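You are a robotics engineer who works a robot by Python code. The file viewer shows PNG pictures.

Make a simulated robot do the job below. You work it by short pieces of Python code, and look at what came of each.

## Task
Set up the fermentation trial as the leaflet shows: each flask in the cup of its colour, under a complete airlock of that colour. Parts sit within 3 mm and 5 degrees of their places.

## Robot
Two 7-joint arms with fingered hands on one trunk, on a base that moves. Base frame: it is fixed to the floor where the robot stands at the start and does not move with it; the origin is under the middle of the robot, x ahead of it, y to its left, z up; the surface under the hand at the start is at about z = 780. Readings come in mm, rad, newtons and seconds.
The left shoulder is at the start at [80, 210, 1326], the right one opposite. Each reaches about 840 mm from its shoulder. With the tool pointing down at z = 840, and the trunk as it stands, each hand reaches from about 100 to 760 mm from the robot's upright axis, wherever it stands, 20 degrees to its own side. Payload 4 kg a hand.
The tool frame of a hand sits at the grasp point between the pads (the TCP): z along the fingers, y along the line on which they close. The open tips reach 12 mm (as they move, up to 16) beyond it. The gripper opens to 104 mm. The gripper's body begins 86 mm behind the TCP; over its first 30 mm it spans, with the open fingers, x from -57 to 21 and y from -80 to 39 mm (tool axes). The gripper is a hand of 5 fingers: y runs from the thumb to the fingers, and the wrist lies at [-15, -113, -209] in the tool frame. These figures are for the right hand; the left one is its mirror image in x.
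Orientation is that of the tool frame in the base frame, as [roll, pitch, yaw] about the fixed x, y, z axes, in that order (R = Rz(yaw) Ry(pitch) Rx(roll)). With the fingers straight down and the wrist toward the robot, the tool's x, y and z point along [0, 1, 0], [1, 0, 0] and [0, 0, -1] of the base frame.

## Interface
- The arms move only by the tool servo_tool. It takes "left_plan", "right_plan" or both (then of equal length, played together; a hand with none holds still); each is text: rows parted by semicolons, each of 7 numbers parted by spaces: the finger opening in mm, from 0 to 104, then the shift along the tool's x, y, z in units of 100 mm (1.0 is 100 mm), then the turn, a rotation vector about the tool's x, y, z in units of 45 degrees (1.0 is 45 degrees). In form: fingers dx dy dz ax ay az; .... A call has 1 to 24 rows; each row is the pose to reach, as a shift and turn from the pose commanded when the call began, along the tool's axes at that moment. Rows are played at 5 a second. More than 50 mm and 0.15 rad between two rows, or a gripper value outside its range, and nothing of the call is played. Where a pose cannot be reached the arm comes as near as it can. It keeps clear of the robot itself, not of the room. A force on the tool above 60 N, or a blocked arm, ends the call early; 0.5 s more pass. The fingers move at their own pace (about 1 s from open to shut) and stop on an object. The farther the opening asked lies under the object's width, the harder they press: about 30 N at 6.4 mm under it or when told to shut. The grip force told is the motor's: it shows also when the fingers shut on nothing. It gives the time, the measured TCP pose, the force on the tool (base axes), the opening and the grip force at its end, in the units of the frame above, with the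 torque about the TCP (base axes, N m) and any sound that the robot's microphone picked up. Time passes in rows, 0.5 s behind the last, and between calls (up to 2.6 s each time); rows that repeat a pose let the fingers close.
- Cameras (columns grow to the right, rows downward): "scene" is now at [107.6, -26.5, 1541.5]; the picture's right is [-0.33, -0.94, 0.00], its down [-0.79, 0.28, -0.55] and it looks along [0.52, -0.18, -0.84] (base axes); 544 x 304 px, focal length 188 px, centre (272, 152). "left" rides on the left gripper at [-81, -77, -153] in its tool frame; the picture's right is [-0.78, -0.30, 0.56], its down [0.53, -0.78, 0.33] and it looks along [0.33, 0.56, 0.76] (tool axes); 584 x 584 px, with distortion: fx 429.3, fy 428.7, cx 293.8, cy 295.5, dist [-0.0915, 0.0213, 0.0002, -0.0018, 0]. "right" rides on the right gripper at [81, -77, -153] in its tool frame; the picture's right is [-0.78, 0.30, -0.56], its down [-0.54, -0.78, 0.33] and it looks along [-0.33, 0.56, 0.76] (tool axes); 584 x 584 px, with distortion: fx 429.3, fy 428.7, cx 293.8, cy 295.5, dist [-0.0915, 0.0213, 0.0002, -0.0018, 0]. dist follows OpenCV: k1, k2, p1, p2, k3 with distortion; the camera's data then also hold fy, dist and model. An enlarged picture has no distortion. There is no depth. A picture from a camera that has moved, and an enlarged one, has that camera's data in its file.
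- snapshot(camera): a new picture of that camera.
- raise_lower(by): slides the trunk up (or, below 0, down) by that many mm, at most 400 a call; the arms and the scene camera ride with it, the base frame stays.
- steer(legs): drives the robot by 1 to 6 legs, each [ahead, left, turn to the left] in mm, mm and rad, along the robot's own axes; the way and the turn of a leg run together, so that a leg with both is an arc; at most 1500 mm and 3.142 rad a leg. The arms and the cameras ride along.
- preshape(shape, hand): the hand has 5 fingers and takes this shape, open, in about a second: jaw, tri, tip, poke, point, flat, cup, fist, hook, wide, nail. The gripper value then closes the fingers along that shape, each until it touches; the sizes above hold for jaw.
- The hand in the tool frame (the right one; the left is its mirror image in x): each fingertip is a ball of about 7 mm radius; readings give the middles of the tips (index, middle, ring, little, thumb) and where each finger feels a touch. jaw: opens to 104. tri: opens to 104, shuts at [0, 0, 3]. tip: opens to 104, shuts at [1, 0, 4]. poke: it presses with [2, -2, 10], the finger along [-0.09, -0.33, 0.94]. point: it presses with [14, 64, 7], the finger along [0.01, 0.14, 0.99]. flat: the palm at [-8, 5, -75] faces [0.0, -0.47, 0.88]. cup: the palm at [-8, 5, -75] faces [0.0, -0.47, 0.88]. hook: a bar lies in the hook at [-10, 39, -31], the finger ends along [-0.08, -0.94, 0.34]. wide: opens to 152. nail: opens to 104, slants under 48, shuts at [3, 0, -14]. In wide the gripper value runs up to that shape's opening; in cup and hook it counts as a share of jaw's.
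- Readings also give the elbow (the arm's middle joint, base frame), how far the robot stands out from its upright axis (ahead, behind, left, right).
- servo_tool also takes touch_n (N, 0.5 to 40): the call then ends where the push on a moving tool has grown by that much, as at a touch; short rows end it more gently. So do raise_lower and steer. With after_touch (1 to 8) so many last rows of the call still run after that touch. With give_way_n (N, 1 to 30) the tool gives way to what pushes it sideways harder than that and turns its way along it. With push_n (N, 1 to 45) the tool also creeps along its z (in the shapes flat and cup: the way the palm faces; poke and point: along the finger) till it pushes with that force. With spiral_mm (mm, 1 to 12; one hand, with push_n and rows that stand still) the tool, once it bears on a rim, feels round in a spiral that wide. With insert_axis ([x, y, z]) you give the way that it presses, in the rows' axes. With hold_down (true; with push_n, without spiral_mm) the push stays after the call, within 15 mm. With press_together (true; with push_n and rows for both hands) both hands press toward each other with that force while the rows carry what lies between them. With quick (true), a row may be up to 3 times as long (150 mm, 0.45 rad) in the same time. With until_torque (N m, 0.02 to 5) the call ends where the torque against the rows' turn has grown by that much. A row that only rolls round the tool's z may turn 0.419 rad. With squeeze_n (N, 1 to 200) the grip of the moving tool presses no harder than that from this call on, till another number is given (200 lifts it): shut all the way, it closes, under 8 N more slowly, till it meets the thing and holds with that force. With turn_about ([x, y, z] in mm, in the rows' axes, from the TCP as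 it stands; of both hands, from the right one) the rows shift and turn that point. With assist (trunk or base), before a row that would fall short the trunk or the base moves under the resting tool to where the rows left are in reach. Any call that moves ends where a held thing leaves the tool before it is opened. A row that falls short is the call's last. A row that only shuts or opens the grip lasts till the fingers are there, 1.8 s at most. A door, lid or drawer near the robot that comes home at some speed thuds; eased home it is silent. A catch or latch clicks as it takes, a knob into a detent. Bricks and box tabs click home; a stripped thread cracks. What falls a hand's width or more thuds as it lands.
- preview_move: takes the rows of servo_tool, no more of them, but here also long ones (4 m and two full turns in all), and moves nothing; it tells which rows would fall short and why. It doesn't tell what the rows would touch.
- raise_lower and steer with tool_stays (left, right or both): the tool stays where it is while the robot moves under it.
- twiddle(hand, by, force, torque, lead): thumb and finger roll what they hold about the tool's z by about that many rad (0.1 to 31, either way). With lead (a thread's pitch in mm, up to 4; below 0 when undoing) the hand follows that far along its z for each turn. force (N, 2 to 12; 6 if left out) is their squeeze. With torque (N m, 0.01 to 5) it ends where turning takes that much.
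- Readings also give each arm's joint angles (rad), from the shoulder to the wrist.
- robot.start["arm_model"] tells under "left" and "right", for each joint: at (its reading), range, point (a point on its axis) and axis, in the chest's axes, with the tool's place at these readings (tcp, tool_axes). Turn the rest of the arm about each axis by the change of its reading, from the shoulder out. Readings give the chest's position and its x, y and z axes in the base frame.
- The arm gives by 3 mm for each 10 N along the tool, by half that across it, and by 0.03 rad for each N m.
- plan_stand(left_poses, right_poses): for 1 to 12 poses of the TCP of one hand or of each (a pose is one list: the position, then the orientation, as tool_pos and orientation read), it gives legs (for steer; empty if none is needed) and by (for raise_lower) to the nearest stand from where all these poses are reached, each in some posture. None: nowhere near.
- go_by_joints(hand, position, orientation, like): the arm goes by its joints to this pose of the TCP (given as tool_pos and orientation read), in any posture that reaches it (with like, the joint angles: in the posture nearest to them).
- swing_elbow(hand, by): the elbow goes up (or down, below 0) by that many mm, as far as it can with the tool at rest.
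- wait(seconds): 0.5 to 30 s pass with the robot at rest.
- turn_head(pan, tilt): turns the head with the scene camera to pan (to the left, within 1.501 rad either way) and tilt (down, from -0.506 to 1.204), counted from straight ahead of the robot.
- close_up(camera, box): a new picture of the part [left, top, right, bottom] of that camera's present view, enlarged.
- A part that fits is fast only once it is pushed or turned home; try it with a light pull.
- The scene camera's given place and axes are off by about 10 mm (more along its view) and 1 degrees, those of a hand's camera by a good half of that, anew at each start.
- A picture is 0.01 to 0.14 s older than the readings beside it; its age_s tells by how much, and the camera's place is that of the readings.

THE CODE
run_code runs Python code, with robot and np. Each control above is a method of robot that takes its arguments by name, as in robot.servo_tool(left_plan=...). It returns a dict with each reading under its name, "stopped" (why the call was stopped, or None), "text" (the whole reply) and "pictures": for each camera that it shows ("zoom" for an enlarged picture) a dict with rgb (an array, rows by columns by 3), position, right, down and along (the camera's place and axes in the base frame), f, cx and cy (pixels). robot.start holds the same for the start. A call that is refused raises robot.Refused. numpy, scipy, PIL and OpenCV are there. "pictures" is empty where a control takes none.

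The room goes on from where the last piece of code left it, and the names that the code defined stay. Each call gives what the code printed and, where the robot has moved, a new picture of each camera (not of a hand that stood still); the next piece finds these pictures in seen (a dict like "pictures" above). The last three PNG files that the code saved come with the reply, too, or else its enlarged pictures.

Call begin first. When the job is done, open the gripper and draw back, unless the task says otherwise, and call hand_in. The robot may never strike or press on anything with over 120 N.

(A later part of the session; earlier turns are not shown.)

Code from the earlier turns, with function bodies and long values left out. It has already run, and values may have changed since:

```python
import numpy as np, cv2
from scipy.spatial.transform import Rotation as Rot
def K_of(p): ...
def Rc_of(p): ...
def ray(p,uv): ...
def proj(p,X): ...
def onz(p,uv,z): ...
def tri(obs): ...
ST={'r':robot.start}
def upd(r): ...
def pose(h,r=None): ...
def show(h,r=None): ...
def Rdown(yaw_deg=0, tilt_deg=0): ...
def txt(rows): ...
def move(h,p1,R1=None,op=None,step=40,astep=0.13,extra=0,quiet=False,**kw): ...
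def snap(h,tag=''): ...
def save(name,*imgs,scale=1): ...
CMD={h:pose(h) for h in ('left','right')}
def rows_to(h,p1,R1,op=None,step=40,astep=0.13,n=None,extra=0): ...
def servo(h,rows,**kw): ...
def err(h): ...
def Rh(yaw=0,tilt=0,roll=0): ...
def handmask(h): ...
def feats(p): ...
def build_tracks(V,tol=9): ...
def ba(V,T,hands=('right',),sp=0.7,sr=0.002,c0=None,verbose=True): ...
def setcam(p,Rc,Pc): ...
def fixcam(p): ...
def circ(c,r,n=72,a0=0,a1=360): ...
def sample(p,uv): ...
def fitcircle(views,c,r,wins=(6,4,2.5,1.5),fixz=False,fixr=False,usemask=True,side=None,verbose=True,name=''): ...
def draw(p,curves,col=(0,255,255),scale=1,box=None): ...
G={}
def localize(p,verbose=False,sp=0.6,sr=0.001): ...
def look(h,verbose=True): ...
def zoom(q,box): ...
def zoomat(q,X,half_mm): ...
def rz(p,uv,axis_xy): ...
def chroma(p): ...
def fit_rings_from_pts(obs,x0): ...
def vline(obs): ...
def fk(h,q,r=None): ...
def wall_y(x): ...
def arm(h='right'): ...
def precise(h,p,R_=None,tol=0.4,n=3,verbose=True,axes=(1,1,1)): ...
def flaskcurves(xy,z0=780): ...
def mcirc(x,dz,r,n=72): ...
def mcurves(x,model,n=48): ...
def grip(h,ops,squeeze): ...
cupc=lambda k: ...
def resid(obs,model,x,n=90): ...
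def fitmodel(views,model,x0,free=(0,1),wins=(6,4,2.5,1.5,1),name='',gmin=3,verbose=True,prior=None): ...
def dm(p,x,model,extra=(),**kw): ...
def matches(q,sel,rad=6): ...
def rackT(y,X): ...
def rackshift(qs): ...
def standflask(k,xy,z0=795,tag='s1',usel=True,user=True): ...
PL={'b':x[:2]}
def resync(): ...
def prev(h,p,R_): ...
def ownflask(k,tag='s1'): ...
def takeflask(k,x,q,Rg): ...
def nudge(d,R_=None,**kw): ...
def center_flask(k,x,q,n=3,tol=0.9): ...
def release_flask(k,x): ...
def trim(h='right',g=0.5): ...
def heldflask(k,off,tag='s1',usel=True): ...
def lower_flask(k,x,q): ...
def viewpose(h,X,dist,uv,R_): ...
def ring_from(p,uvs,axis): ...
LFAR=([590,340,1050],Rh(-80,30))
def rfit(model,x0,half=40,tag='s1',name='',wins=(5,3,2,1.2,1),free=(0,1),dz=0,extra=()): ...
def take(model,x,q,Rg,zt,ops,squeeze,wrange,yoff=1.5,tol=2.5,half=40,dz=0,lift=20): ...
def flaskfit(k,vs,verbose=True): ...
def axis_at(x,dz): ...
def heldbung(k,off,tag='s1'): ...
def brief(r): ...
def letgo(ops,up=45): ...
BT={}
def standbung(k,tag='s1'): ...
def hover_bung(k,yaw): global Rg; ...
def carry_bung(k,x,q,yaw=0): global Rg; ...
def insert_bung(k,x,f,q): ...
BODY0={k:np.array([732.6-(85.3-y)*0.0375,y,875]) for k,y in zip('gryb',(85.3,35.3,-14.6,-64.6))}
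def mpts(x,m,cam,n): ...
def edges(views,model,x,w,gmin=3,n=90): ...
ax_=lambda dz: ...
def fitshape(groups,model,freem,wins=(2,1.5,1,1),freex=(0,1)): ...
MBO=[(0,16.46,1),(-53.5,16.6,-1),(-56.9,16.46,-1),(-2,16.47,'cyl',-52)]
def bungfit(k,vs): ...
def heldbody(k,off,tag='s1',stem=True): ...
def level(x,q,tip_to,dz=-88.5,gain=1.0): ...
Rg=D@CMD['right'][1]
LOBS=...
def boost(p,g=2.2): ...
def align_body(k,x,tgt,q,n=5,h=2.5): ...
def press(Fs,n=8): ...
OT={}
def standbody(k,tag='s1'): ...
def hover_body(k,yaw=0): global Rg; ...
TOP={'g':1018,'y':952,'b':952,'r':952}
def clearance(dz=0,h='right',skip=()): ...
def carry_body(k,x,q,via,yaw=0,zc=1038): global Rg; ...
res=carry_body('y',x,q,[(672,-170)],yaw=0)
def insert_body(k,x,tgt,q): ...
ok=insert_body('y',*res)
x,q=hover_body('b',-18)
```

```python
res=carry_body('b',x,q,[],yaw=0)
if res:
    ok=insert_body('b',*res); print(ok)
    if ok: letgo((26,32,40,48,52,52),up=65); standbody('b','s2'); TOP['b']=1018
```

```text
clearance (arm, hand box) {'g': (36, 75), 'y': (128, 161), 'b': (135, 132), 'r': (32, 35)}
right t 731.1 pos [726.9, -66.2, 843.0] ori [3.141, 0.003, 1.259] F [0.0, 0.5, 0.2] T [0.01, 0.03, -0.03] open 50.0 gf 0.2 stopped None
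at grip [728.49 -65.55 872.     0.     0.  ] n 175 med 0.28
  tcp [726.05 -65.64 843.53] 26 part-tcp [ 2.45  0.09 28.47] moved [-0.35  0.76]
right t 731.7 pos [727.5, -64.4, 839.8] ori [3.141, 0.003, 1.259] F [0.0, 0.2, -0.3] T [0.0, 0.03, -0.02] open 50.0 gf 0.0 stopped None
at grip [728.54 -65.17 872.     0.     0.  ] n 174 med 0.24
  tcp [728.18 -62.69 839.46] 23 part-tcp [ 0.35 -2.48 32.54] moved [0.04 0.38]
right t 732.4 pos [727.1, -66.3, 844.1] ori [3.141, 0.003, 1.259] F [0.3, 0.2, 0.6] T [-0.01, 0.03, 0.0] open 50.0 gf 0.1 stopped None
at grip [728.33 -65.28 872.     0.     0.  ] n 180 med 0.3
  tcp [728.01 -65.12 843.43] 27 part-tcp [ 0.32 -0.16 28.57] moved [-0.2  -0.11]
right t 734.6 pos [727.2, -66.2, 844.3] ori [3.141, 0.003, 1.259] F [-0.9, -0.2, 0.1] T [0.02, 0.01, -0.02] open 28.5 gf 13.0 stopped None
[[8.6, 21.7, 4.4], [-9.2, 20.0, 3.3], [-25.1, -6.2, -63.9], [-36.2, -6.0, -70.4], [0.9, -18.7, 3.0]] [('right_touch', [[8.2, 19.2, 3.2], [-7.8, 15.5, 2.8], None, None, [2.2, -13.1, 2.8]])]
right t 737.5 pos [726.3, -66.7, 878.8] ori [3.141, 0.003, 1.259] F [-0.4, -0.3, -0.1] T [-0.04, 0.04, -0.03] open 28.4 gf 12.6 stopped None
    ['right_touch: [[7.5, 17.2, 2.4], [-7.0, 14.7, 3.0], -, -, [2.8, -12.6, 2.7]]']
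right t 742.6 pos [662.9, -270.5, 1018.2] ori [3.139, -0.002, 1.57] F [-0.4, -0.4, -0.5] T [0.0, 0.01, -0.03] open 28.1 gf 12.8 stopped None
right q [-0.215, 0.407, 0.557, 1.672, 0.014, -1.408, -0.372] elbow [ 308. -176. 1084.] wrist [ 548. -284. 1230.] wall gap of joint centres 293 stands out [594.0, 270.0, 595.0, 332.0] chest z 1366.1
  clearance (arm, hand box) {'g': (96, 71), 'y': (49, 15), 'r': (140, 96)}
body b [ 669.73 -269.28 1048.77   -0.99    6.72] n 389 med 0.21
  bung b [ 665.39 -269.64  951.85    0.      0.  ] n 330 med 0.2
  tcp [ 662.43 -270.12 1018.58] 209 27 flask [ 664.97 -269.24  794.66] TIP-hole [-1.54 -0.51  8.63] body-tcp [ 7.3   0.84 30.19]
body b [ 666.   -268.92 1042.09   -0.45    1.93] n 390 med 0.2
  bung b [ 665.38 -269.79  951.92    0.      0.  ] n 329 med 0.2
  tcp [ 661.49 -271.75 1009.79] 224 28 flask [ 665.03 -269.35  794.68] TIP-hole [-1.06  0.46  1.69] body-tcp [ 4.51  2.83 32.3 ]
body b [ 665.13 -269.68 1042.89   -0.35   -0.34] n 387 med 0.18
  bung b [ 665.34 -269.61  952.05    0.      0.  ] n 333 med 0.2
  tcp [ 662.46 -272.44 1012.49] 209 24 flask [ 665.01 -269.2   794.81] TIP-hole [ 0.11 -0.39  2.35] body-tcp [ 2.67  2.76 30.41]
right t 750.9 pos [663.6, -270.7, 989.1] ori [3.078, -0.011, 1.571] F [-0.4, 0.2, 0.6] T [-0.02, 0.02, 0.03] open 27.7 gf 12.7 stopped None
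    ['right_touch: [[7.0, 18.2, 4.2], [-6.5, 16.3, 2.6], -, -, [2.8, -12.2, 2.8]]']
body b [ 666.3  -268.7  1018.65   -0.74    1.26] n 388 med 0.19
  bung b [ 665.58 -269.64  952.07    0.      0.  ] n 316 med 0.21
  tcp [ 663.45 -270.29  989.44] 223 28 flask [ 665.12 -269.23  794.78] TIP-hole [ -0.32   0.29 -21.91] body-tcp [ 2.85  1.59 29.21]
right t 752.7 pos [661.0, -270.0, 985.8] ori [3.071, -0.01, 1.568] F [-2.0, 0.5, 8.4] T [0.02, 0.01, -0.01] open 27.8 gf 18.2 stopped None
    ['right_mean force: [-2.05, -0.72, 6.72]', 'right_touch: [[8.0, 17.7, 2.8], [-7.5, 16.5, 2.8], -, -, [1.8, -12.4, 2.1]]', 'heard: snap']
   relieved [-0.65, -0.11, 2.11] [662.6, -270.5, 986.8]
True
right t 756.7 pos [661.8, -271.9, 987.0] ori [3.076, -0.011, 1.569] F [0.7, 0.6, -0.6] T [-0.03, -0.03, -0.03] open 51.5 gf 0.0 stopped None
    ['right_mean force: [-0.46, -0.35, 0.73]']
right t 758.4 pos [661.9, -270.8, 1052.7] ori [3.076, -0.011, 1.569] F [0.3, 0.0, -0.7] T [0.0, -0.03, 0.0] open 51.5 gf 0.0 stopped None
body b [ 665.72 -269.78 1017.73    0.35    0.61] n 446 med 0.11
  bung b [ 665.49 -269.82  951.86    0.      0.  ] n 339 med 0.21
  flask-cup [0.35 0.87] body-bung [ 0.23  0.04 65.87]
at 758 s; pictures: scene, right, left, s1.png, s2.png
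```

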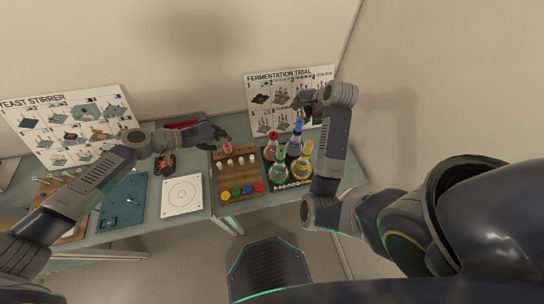

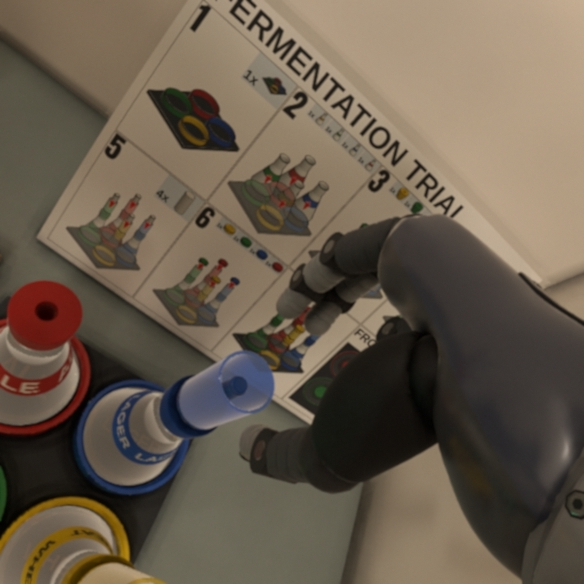

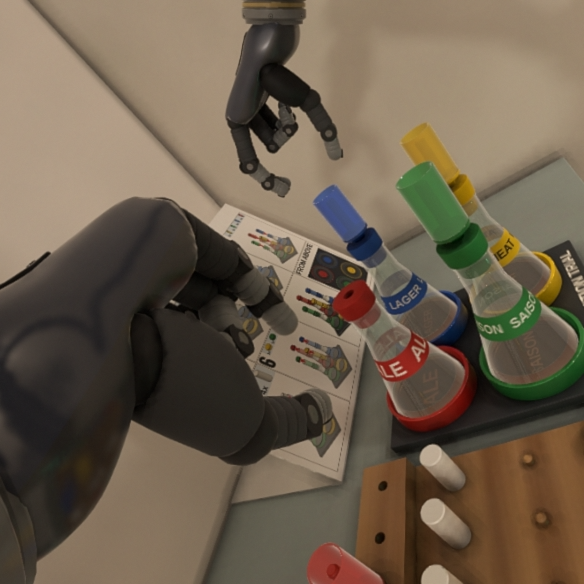

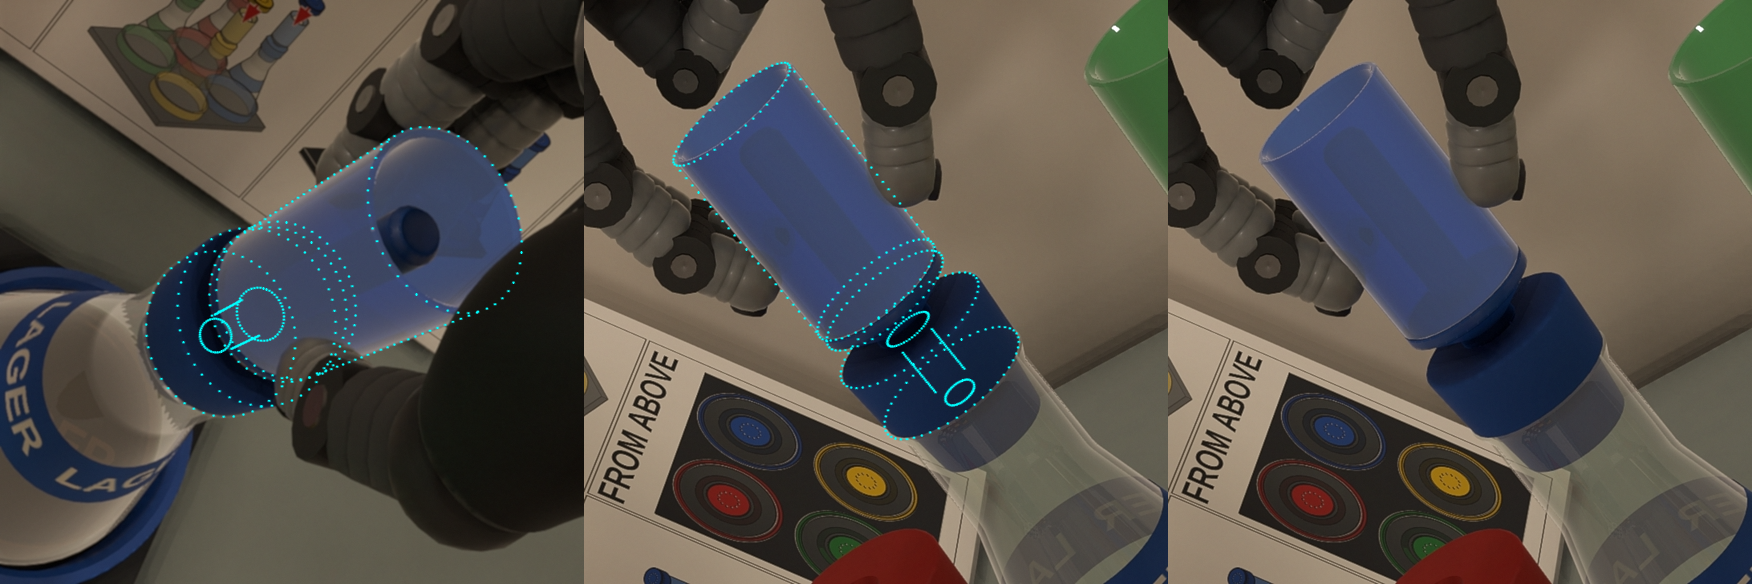

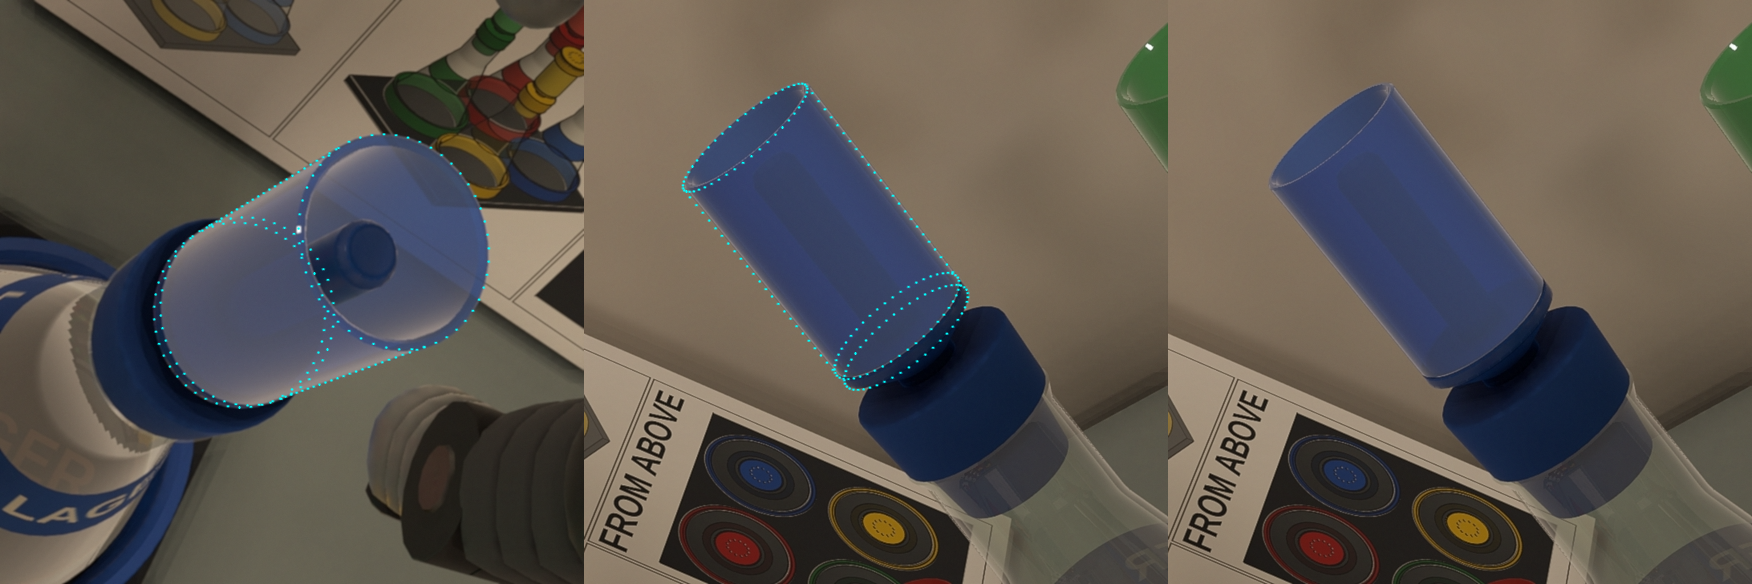

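```python
x,q=hover_body('r',0)
res=carry_body('r',x,q,[],yaw=0) if np.linalg.norm(x[:2]-BODY0['r'][:2])<4.5 else None
if res:
    ok=insert_body('r',*res); print(ok)
    if ok: letgo((26,32,40,48,52,52),up=65); standbody('r','s2'); TOP['r']=1018
```

```text
right t 766.1 pos [728.6, 34.6, 904.0] ori [3.138, -0.002, 1.569] F [-0.2, -0.3, -0.2] T [-0.01, 0.0, -0.07] open 50.3 gf 0.1 stopped None
right q [-0.635, 0.649, 0.246, 0.866, -0.48, -0.925, 0.569] elbow [ 341. -106. 1116.] wrist [ 614.   21. 1115.] wall gap of joint centres 352 stands out [667.0, 270.0, 597.0, 298.0] chest z 1366.8
body [732.18  33.31 872.     0.     0.  ] n 216 med 0.1
  tcp [728.6  34.6 904. ] 1 part-tcp [  3.58  -1.29 -32.  ] moved [ 1.45 -1.99]
  clearance (arm, hand box) {'g': (79, 139), 'y': (167, 231), 'b': (213, 218), 'r': (114, 118)}
right t 769.1 pos [730.8, 35.1, 842.2] ori [3.138, 0.0, 1.571] F [0.5, 0.5, 0.3] T [-0.03, 0.03, 0.01] open 50.3 gf 0.1 stopped None
at grip [732.79  34.33 872.     0.     0.  ] n 175 med 0.25
  tcp [730.8  35.1 842.2] 1 part-tcp [ 1.99 -0.77 29.8 ] moved [0.61 1.02]
right t 771.6 pos [730.7, 35.2, 842.2] ori [3.138, 0.0, 1.571] F [0.0, 0.0, 0.0] T [0.0, 0.0, 0.02] open 26.1 gf 12.5 stopped None
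[[8.5, 21.0, 4.3], [-8.2, 18.2, 4.4], [-24.8, -6.4, -61.2], [-35.8, -7.1, -66.6], [0.0, -21.1, 3.8]] [('right_touch', [[6.9, 15.4, 4.5], [-5.8, 14.0, 4.2], None, None, [-0.7, -16.0, 2.9]])]
right t 774.9 pos [729.9, 34.6, 878.6] ori [3.138, -0.002, 1.571] F [-0.3, -0.4, -0.1] T [0.0, 0.01, -0.01] open 24.8 gf 13.0 stopped None
    ['right_touch: [[7.5, 16.4, 4.1], [-6.7, 13.8, 4.4], -, -, [-0.7, -15.1, 2.6]]']
right t 779.9 pos [671.0, -168.0, 1019.1] ori [3.139, 0.0, 1.57] F [-0.9, 0.8, -0.5] T [0.03, -0.01, 0.0] open 24.8 gf 12.4 stopped None
right q [-0.419, 0.386, 0.429, 1.669, -0.136, -1.367, -0.056] elbow [ 294. -162. 1082.] wrist [ 556. -181. 1229.] wall gap of joint centres 351 stands out [599.0, 270.0, 597.0, 294.0] chest z 1366.0
  clearance (arm, hand box) {'g': (51, 16), 'y': (74, 36), 'b': (66, 25)}
body r [ 673.31 -166.37 1049.88   -2.5     0.65] n 381 med 0.2
  bung r [ 672.35 -165.89  951.95    0.      0.  ] n 335 med 0.2
  tcp [ 670.47 -168.09 1018.77] 127 50 flask [ 672.07 -165.43  794.71] TIP-hole [ 0.38 -2.73  9.46] body-tcp [ 2.84  1.71 31.11]
body r [ 673.26 -164.41 1042.55   -0.68    1.38] n 389 med 0.2
  bung r [ 672.37 -165.85  952.02    0.      0.  ] n 330 med 0.2
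  tcp [ 671.79 -166.22 1012.64] 143 48 flask [ 672.01 -165.4   794.82] TIP-hole [-0.31  0.81  2.04] body-tcp [ 1.46  1.81 29.92]
right t 786.4 pos [670.7, -167.2, 986.6] ori [3.137, -0.017, 1.572] F [0.2, 0.4, 0.5] T [-0.01, 0.03, 0.02] open 25.1 gf 11.9 stopped None
    ['right_touch: [[7.8, 15.1, 3.1], [-5.6, 14.1, 4.0], -, -, [-0.2, -15.8, 3.1]]']
body r [ 672.65 -166.99 1018.11    1.91    0.5 ] n 388 med 0.2
  bung r [ 672.6  -165.86  952.02    0.      0.  ] n 317 med 0.23
  tcp [ 671.41 -167.1   986.  ] 140 45 flask [ 672.18 -165.46  794.77] TIP-hole [ -0.34   0.57 -22.4 ] body-tcp [ 1.24  0.11 32.12]
right t 788.2 pos [673.3, -166.2, 985.1] ori [3.129, -0.02, 1.572] F [-1.6, 0.9, 8.9] T [-0.01, 0.0, 0.03] open 25.7 gf 17.9 stopped None
    ['right_mean force: [-1.66, 0.42, 6.88]', 'right_touch: [[8.0, 16.0, 2.7], [-5.5, 12.5, 3.9], -, -, [-0.4, -15.7, 2.9]]', 'heard: snap']
   relieved [-1.26, 0.64, 3.03] [672.8, -166.1, 985.6]
True
right t 791.7 pos [670.5, -167.9, 984.5] ori [3.136, -0.017, 1.571] F [-0.3, -0.2, -0.1] T [-0.02, -0.02, 0.03] open 51.4 gf 0.0 stopped None
    ['right_mean force: [-0.22, 0.0, 0.65]']
right t 793.3 pos [671.8, -166.7, 1050.2] ori [3.134, -0.017, 1.571] F [-0.3, 0.4, 0.7] T [0.03, 0.02, 0.01] open 51.4 gf 0.0 stopped None
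body r [ 672.51 -165.26 1017.99    0.06    0.15] n 443 med 0.1
  bung r [ 672.58 -165.52  952.09    0.      0.  ] n 341 med 0.2
  flask-cup [1.33 1.26] body-bung [-0.06  0.26 65.89]
at 793 s; pictures: scene, right, left, s1.png, s2.png
```

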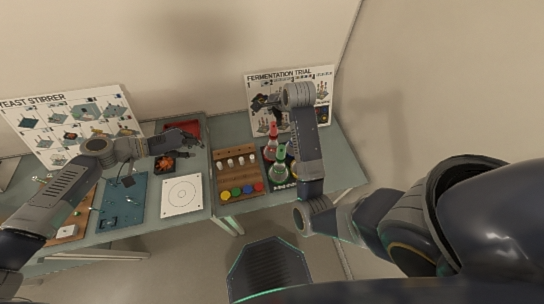

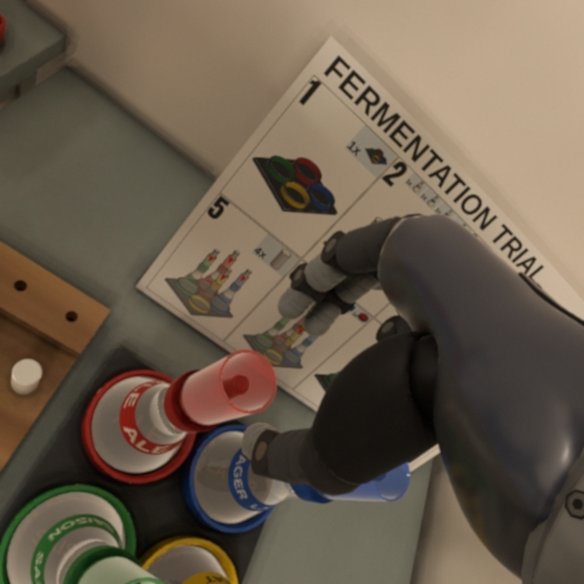

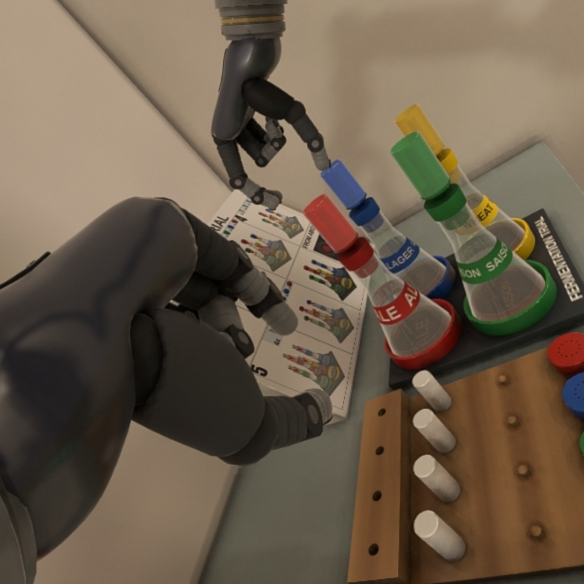

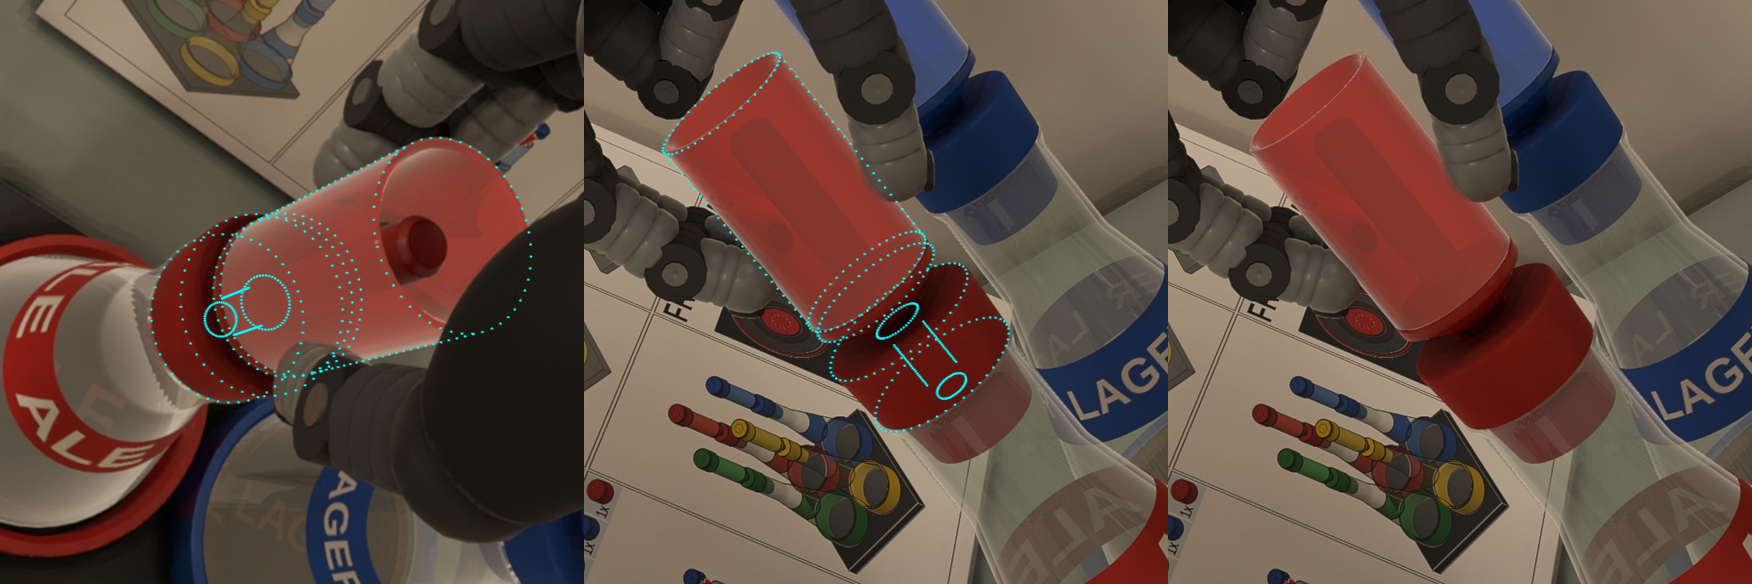

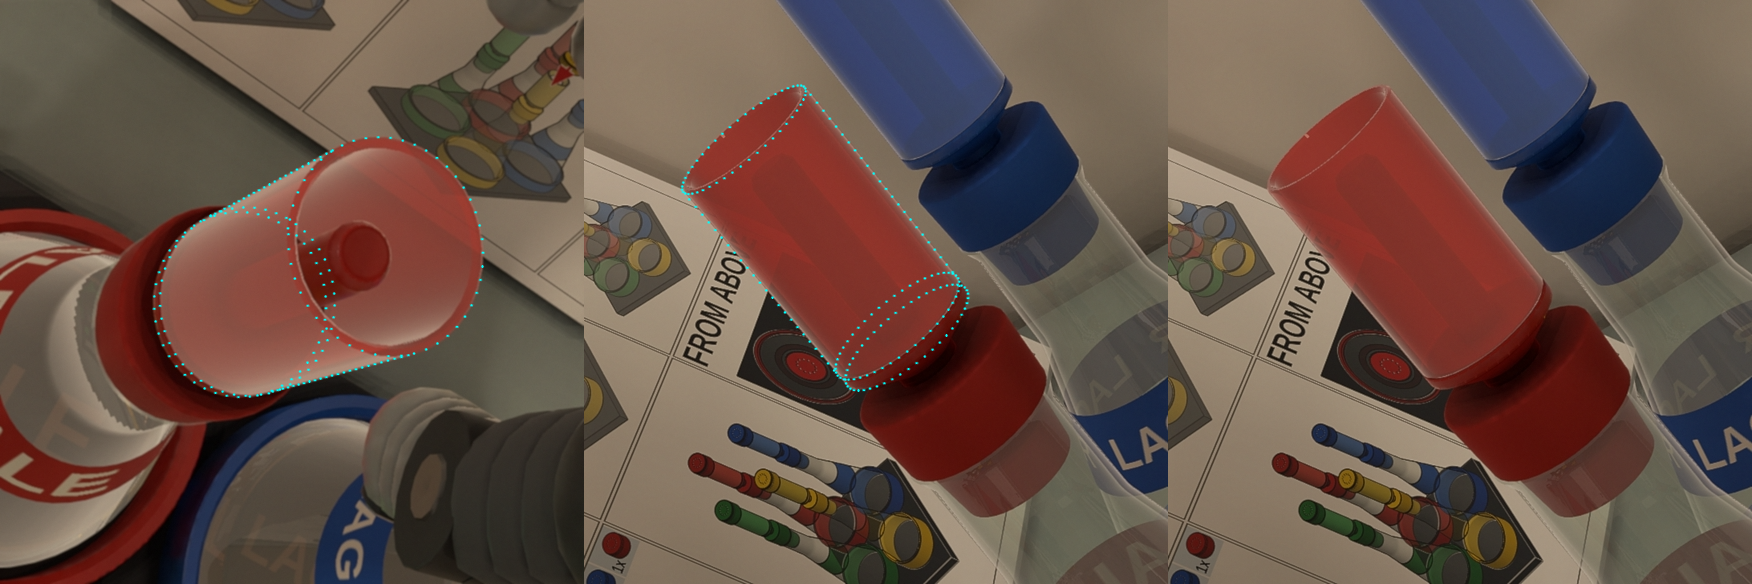

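```python
MFO=[(-0.3,10.4,1),(-2,10.55,'cyl',-42),(-44.5,10.4,-1)]
def hover_float(name,yaw=0):
    global Rg
    move('left',*LFAR,quiet=True); Rg=Rh(yaw); c=G[name][:3].copy(); c[2]=833; t=c[:2]-1.5*Rg[:2,1]
    p=CMD['right'][0]; move('right',[p[0],p[1],max(p[2],1060)],None,op=42,quiet=True)
    move('right',[*t,1060],Rg,quiet=True); trim(g=0.3)
    move('right',[*t,960],Rg,quiet=True); trim(g=0.3)
    if clearance(830-960)<10: print('too close'); return None,None
    move('right',[*t,863],Rg,step=16,extra=1); arm(); clearance(-33)
    return rfit(MFO,c,name='float',tag='s2',dz=-15,half=36)
x,q=hover_float('fl1')
```

```text
clearance (arm, hand box) {'g': (127, 164), 'y': (207, 263), 'b': (271, 267), 'r': (171, 167)}
right t 801.2 pos [666.7, 86.8, 862.1] ori [-3.139, -0.002, 1.572] F [-0.2, -0.1, 0.1] T [-0.01, -0.02, 0.02] open 39.7 gf 0.1 stopped None
right q [-0.771, 0.567, 0.168, 0.848, -0.557, -0.92, 0.836] elbow [ 312. -106. 1101.] wrist [ 553.   72. 1072.] wall gap of joint centres 351 stands out [601.0, 270.0, 597.0, 299.0] chest z 1364.5
  clearance (arm, hand box) {'g': (123, 161), 'y': (203, 261), 'b': (269, 265), 'r': (170, 164)}
float [668.21  86.37 833.     0.     0.  ] n 178 med 0.0
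  tcp [666.7  86.8 862.1] 2 part-tcp [  1.51  -0.43 -29.1 ] moved [-0.29 -1.37]
at 801 s; pictures: scene, right, left, s2.png
```

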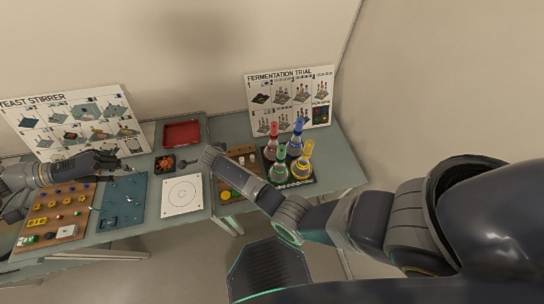

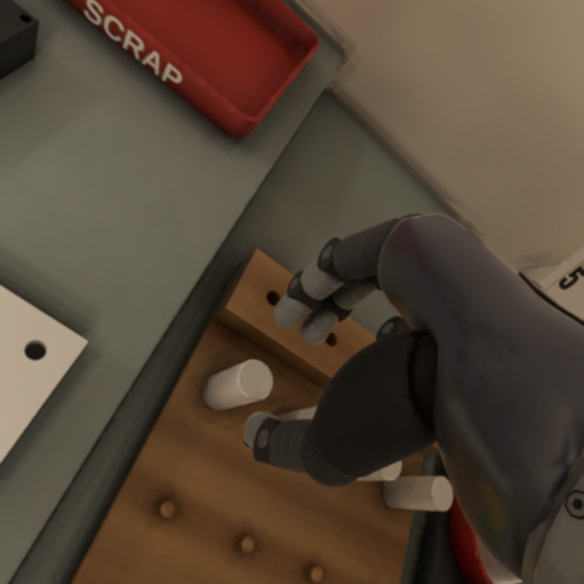

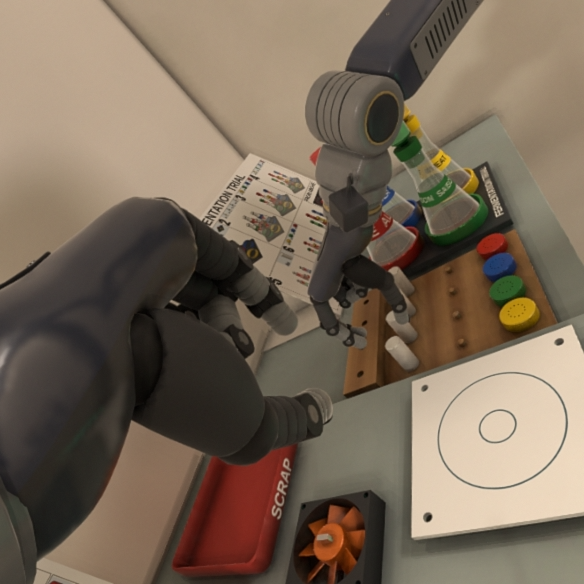

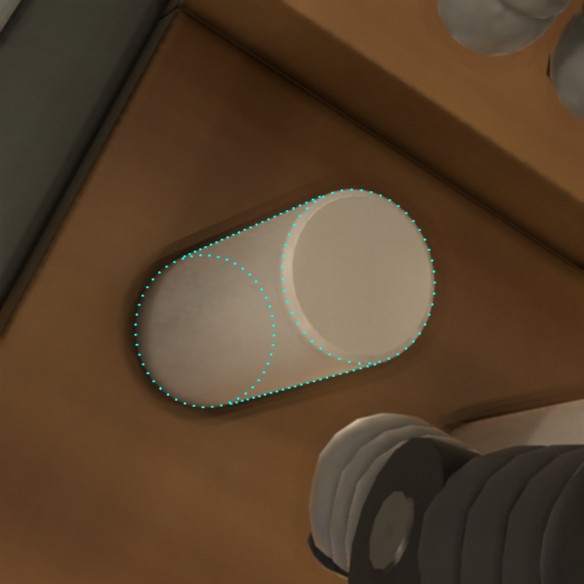

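```python
res=take(MFO,x,q,Rg,829.5,[34,30,26,22,10,0,0,0],10,(9,22),yoff=1.5,half=36,dz=-15,lift=0,tol=1.8)
if res:
    r=nudge([0,0,42],step=3,extra=1,touch_n=4); brief(r)
    if not r['stopped']:
        trim(g=0.3); p=CMD['right'][0]; move('right',[p[0],p[1],1085],Rg,step=25,extra=1)
        q=look('right'); ql=look('left'); c=q['tp']+[1.5,0,3.5]
        a=zoomat(q,c-[0,0,18],36); b=zoomat(ql,c-[0,0,18],40)
        x=fitmodel([a,b],MFO,c,free=(0,1,2),wins=(5,3,2),verbose=False); x=fitmodel([a,b],MFO,x,free=range(5),wins=(2,1.5,1),name='held float'); print(x[:3]-q['tp'])
        save('s2',dm(a,x,MFO),dm(b,x,MFO),b)
```

```text
right t 803.1 pos [666.5, 86.4, 828.2] ori [-3.139, -0.004, 1.572] F [-0.5, -0.8, 0.8] T [-0.01, 0.0, -0.02] open 39.7 gf 0.0 stopped None
at grip [667.7   87.47 833.     0.     0.  ] n 178 med 0.1
  tcp [666.5  86.4 828.2] 0 part-tcp [1.2  1.07 4.8 ] moved [-0.51  1.1 ]
right t 806.2 pos [666.5, 86.5, 828.5] ori [-3.139, -0.004, 1.572] F [-0.2, -0.8, 0.2] T [0.0, -0.01, -0.01] open 14.2 gf 10.0 stopped None
[[9.1, 14.8, 4.3], [-8.9, 12.7, 3.3], [-24.2, -7.7, -63.2], [-36.2, -7.1, -68.0], [-0.7, -13.1, 2.1]] [('right_touch', [[8.5, 10.2, 4.5], [-6.3, 9.2, 3.0], None, None, [1.6, -8.4, 3.8]])]
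right t 809.6 pos [668.2, 86.8, 872.4] ori [-3.139, -0.004, 1.572] F [0.2, 0.0, -0.1] T [0.01, 0.02, -0.03] open 15.3 gf 10.2 stopped None
    ['right_touch: [[7.3, 10.5, 3.7], [-6.8, 7.4, 2.5], -, -, [2.4, -8.3, 3.4]]']
right t 812.0 pos [668.5, 87.8, 1084.1] ori [-3.139, 0.005, 1.571] F [-0.4, 0.4, -0.6] T [0.03, -0.02, -0.04] open 14.9 gf 9.8 stopped None
loc right 1 med None d [0. 0. 0. 0. 0. 0.] tp [ 668.5   87.8 1084.1]
loc left 27 med 0.2 d [ 0.73  0.33 -0.38  0.48  0.14  0.63] tp [ 590.43  340.63 1048.82]
held float [ 671.22   89.01 1088.     -1.13    4.57] n 313 med 0.24
[2.72 1.21 3.9 ]
at 812 s; pictures: scene, right, s1.png, s2.png
```

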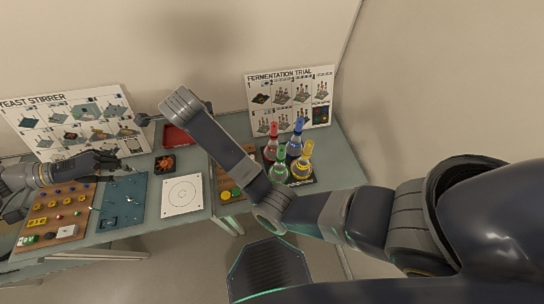

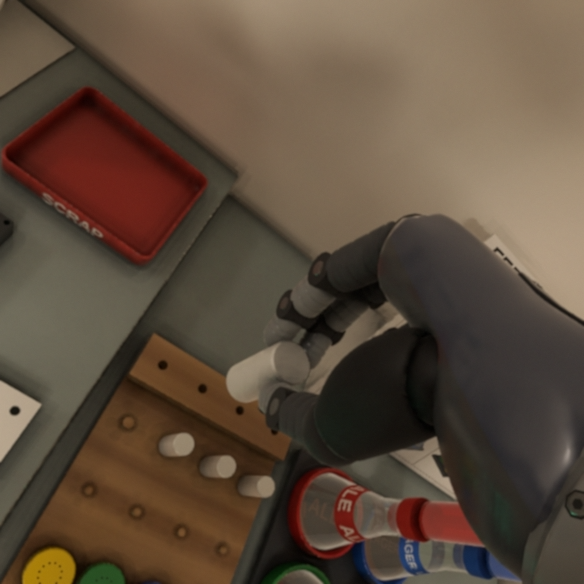

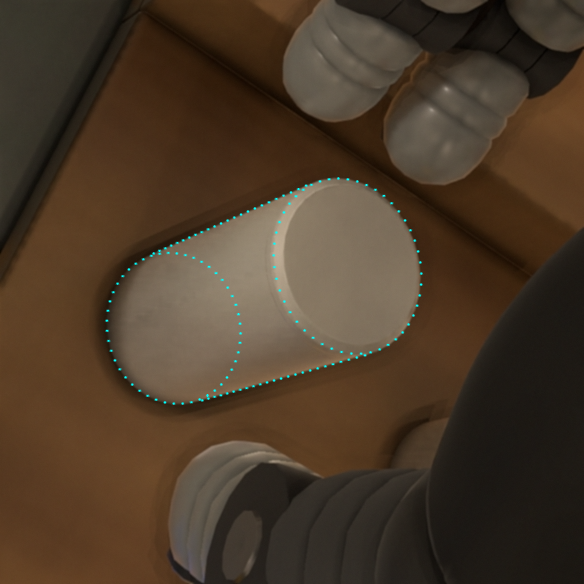

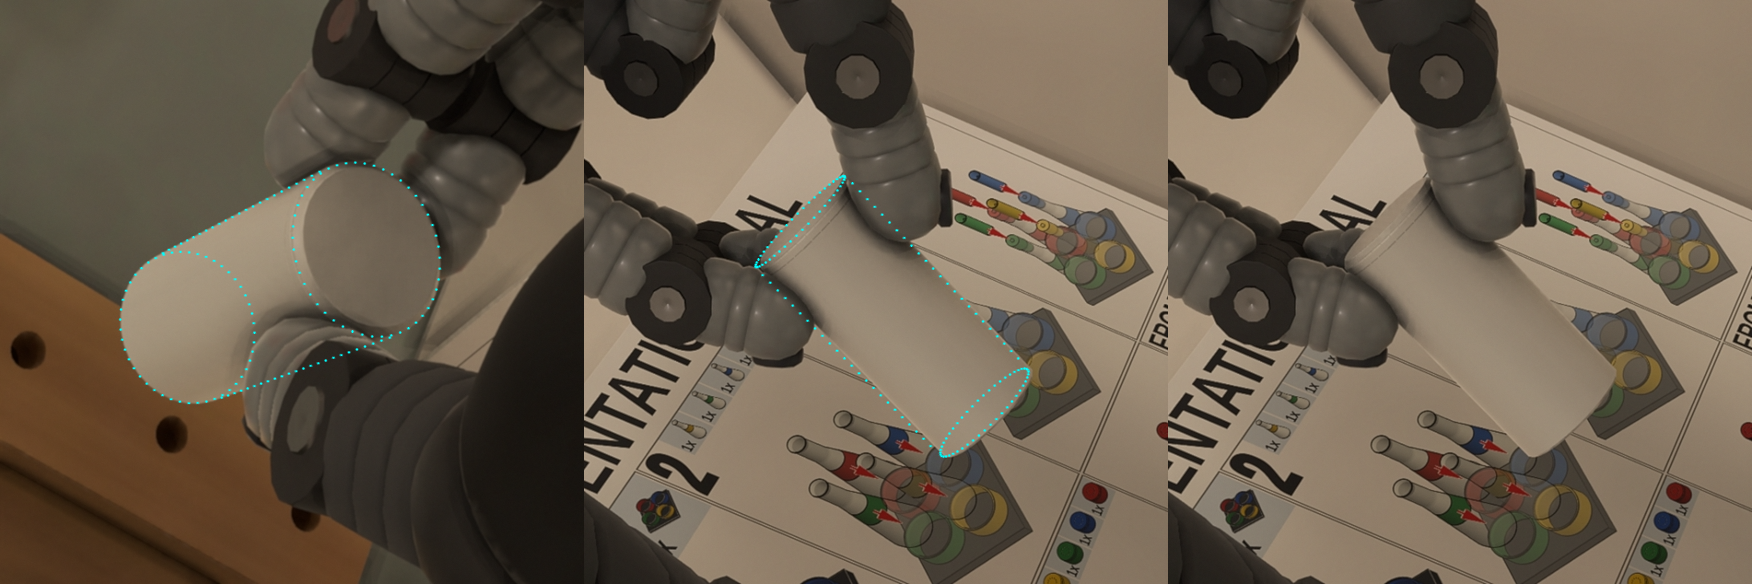

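```python
LOBS2={k:(np.array(v[0])+[0,0,35],v[1]) for k,v in LOBS.items()}
LOBS2['y']=(np.array([455,10,1085]),Rh(-64,32))
def bodyfit(k,vs,free=(0,1,2)):
    return fitmodel(vs,MBO,OT[k],free=free,wins=(2.5,1.5,1,1),name='  body '+k,prior=[2,2,1,1,1])
def heldfloat(k,off,tag='s1',model=None):
    q=look('right',False); ql=look('left',False); x0=np.r_[q['tp']+off[:3],off[3:]]
    mid=np.r_[x0[:2],(x0[2]+965)/2]; hs=(x0[2]-965)/2+8
    a=zoomat(q,mid+[0,0,10],hs*0.85); b=zoomat(ql,mid,hs)
    M=model or MFO
    x=fitmodel([a,b],M,x0,free=(0,1,2),wins=(4,3,2),verbose=False,gmin=2)
    x=fitmodel([a,b],M,x,free=range(5),wins=(2,1.5,1,1),name='float',prior=[3,3,3,3,3],gmin=2)
    g=bodyfit(k,[a,b]); tgt=g[:3]
    print('  tcp',q['tp'],q['nm'],ql['nm'],'FOOT-rim',axis_at(x,-45)-tgt,'top-rim',x[:3]-tgt,'float-tcp',x[:3]-q['tp'])
    save(tag,dm(a,x,MFO,extra=mcurves(g,MBO[:1])),dm(b,x,MFO,extra=mcurves(g,MBO[:3])),b); return x,tgt,q
def goto_float(k,off,yaw=0):
    global Rg
    Rg=Rh(yaw); D=Rot.from_rotvec([-0.7*off[3]/100,-0.7*off[4]/100,0]).as_matrix(); Rg=D@Rg; off=np.r_[D@off[:3],0.3*off[3:]]
    move('right',[*(OT[k][:2]-off[:2]),1085],Rg,step=25,quiet=True); trim(g=0.3)
    move('right',[*(OT[k][:2]-off[:2]),1066],Rg,step=8,extra=1); arm()
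    move('left',*LOBS2[k],extra=1,quiet=True)
    return heldfloat(k,off,'s2')
res=goto_float('b',np.r_[x[:3]-q['tp'],x[3:]])
```

```text
right t 817.2 pos [663.6, -268.3, 1065.5] ori [3.104, -0.005, 1.575] F [-0.3, -0.3, 0.6] T [0.02, 0.0, 0.03] open 14.3 gf 10.7 stopped None
right q [-0.171, 0.466, 0.508, 1.759, 0.017, -1.525, -0.363] elbow [ 325. -179. 1091.] wrist [ 539. -286. 1273.] wall gap of joint centres 291 stands out [586.0, 270.0, 597.0, 331.0] chest z 1366.6
float [ 664.69 -270.03 1069.95    0.06   -1.22] n 324 med 0.13
  body b [ 665.29 -269.53 1017.75    0.      0.  ] n 416 med 0.11
  tcp [ 663.4  -270.01 1064.7 ] 196 22 FOOT-rim [-0.05 -0.47  7.2 ] top-rim [-0.6 -0.5 52.2] float-tcp [ 1.29 -0.01  5.25]
at 819 s; pictures: scene, right, left, s2.png
```

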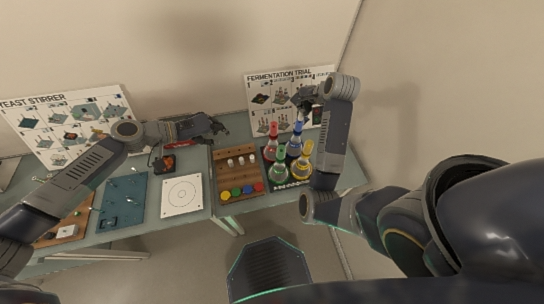

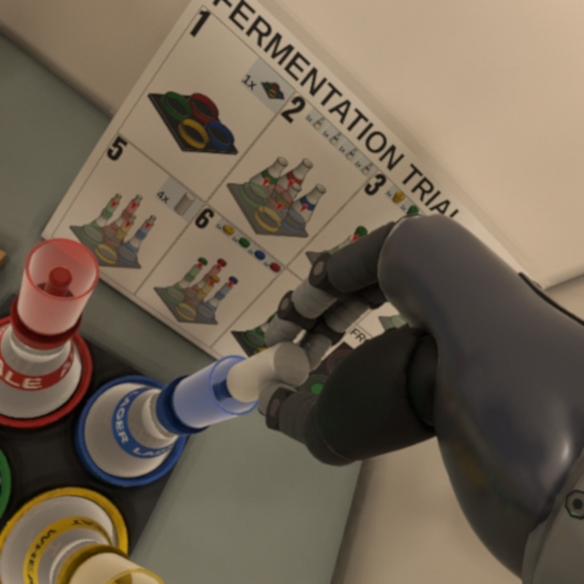

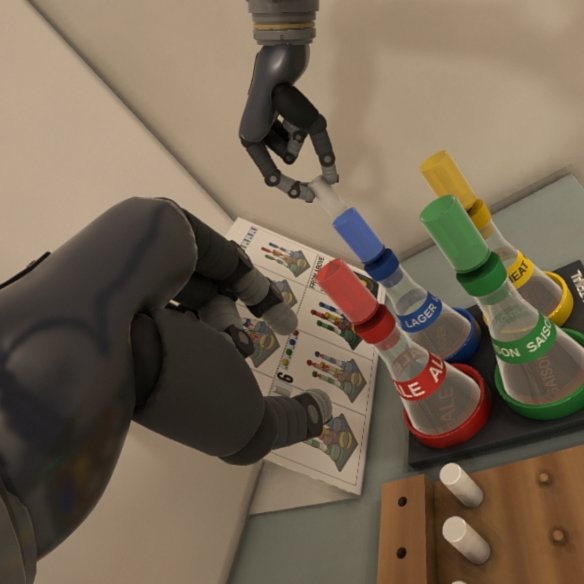

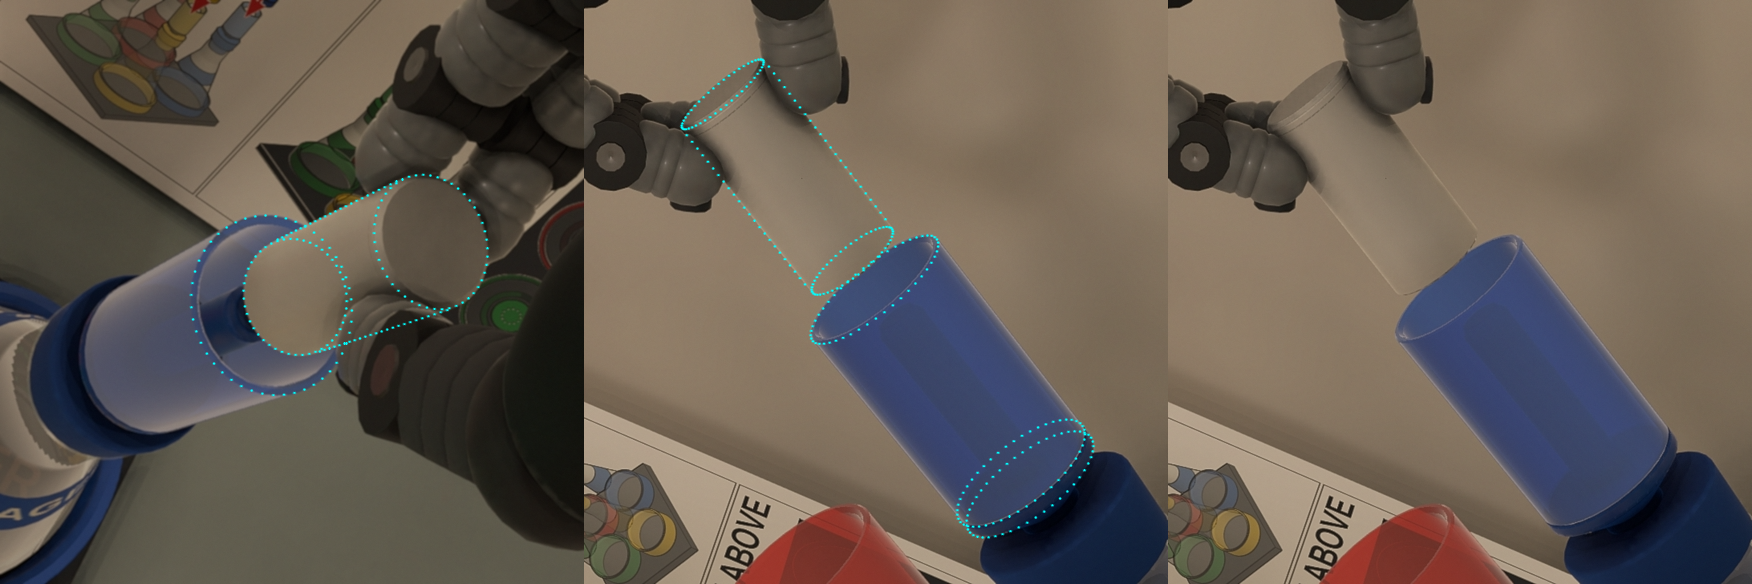

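```python
x,tgt,q=res
MFT=[(-0.3,10.4,1),(-2,10.55,'cyl',-15)]
r=nudge([0.2,0.5,-22],step=2,touch_n=2.5,extra=1); brief(r)
if not r['stopped']:
    x,tgt,q=heldfloat('b',np.r_[x[:3]-q['tp'],0,0],'s1',model=[MFT[0],(-2,10.55,'cyl',-26)])
    e=tgt[:2]-x[:2]
    r=nudge([*(0.6*e),1031.5-q['tp'][2]],step=2,touch_n=2.5,extra=1); brief(r)
    x,tgt,q=heldfloat('b',np.r_[x[:3]-q['tp'],0,0],'s2',model=MFT)
```

```text
right t 822.3 pos [663.9, -271.4, 1045.0] ori [3.106, -0.009, 1.573] F [0.4, 0.5, -0.3] T [0.0, -0.02, 0.02] open 14.3 gf 10.4 stopped None
    ['right_touch: [[7.4, 10.1, 4.1], [-6.3, 8.8, 4.2], -, -, [1.4, -9.6, 2.8]]']
float [ 666.06 -270.99 1047.93   -0.21   -1.6 ] n 223 med 0.12
  body b [ 665.43 -269.47 1017.72    0.      0.  ] n 398 med 0.2
  tcp [ 663.55 -271.03 1044.74] 196 23 FOOT-rim [  1.35  -1.62 -14.79] top-rim [ 0.63 -1.52 30.21] float-tcp [2.51 0.04 3.19]
right t 824.1 pos [661.7, -270.4, 1030.7] ori [3.105, -0.008, 1.573] F [0.6, 0.2, -0.3] T [-0.03, -0.01, 0.03] open 14.3 gf 10.2 stopped None
    ['right_touch: [[6.9, 10.4, 3.9], [-5.5, 8.7, 4.0], -, -, [1.1, -9.4, 3.2]]']
float [ 664.44 -269.74 1034.52   -1.72   -3.68] n 222 med 0.21
  body b [ 665.37 -269.44 1017.57    0.      0.  ] n 396 med 0.21
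  tcp [ 661.06 -270.71 1030.87] 210 28 FOOT-rim [  0.73  -1.07 -28.01] top-rim [-0.93 -0.3  16.95] float-tcp [3.38 0.97 3.65]
at 824 s; pictures: scene, right, s1.png, s2.png
```

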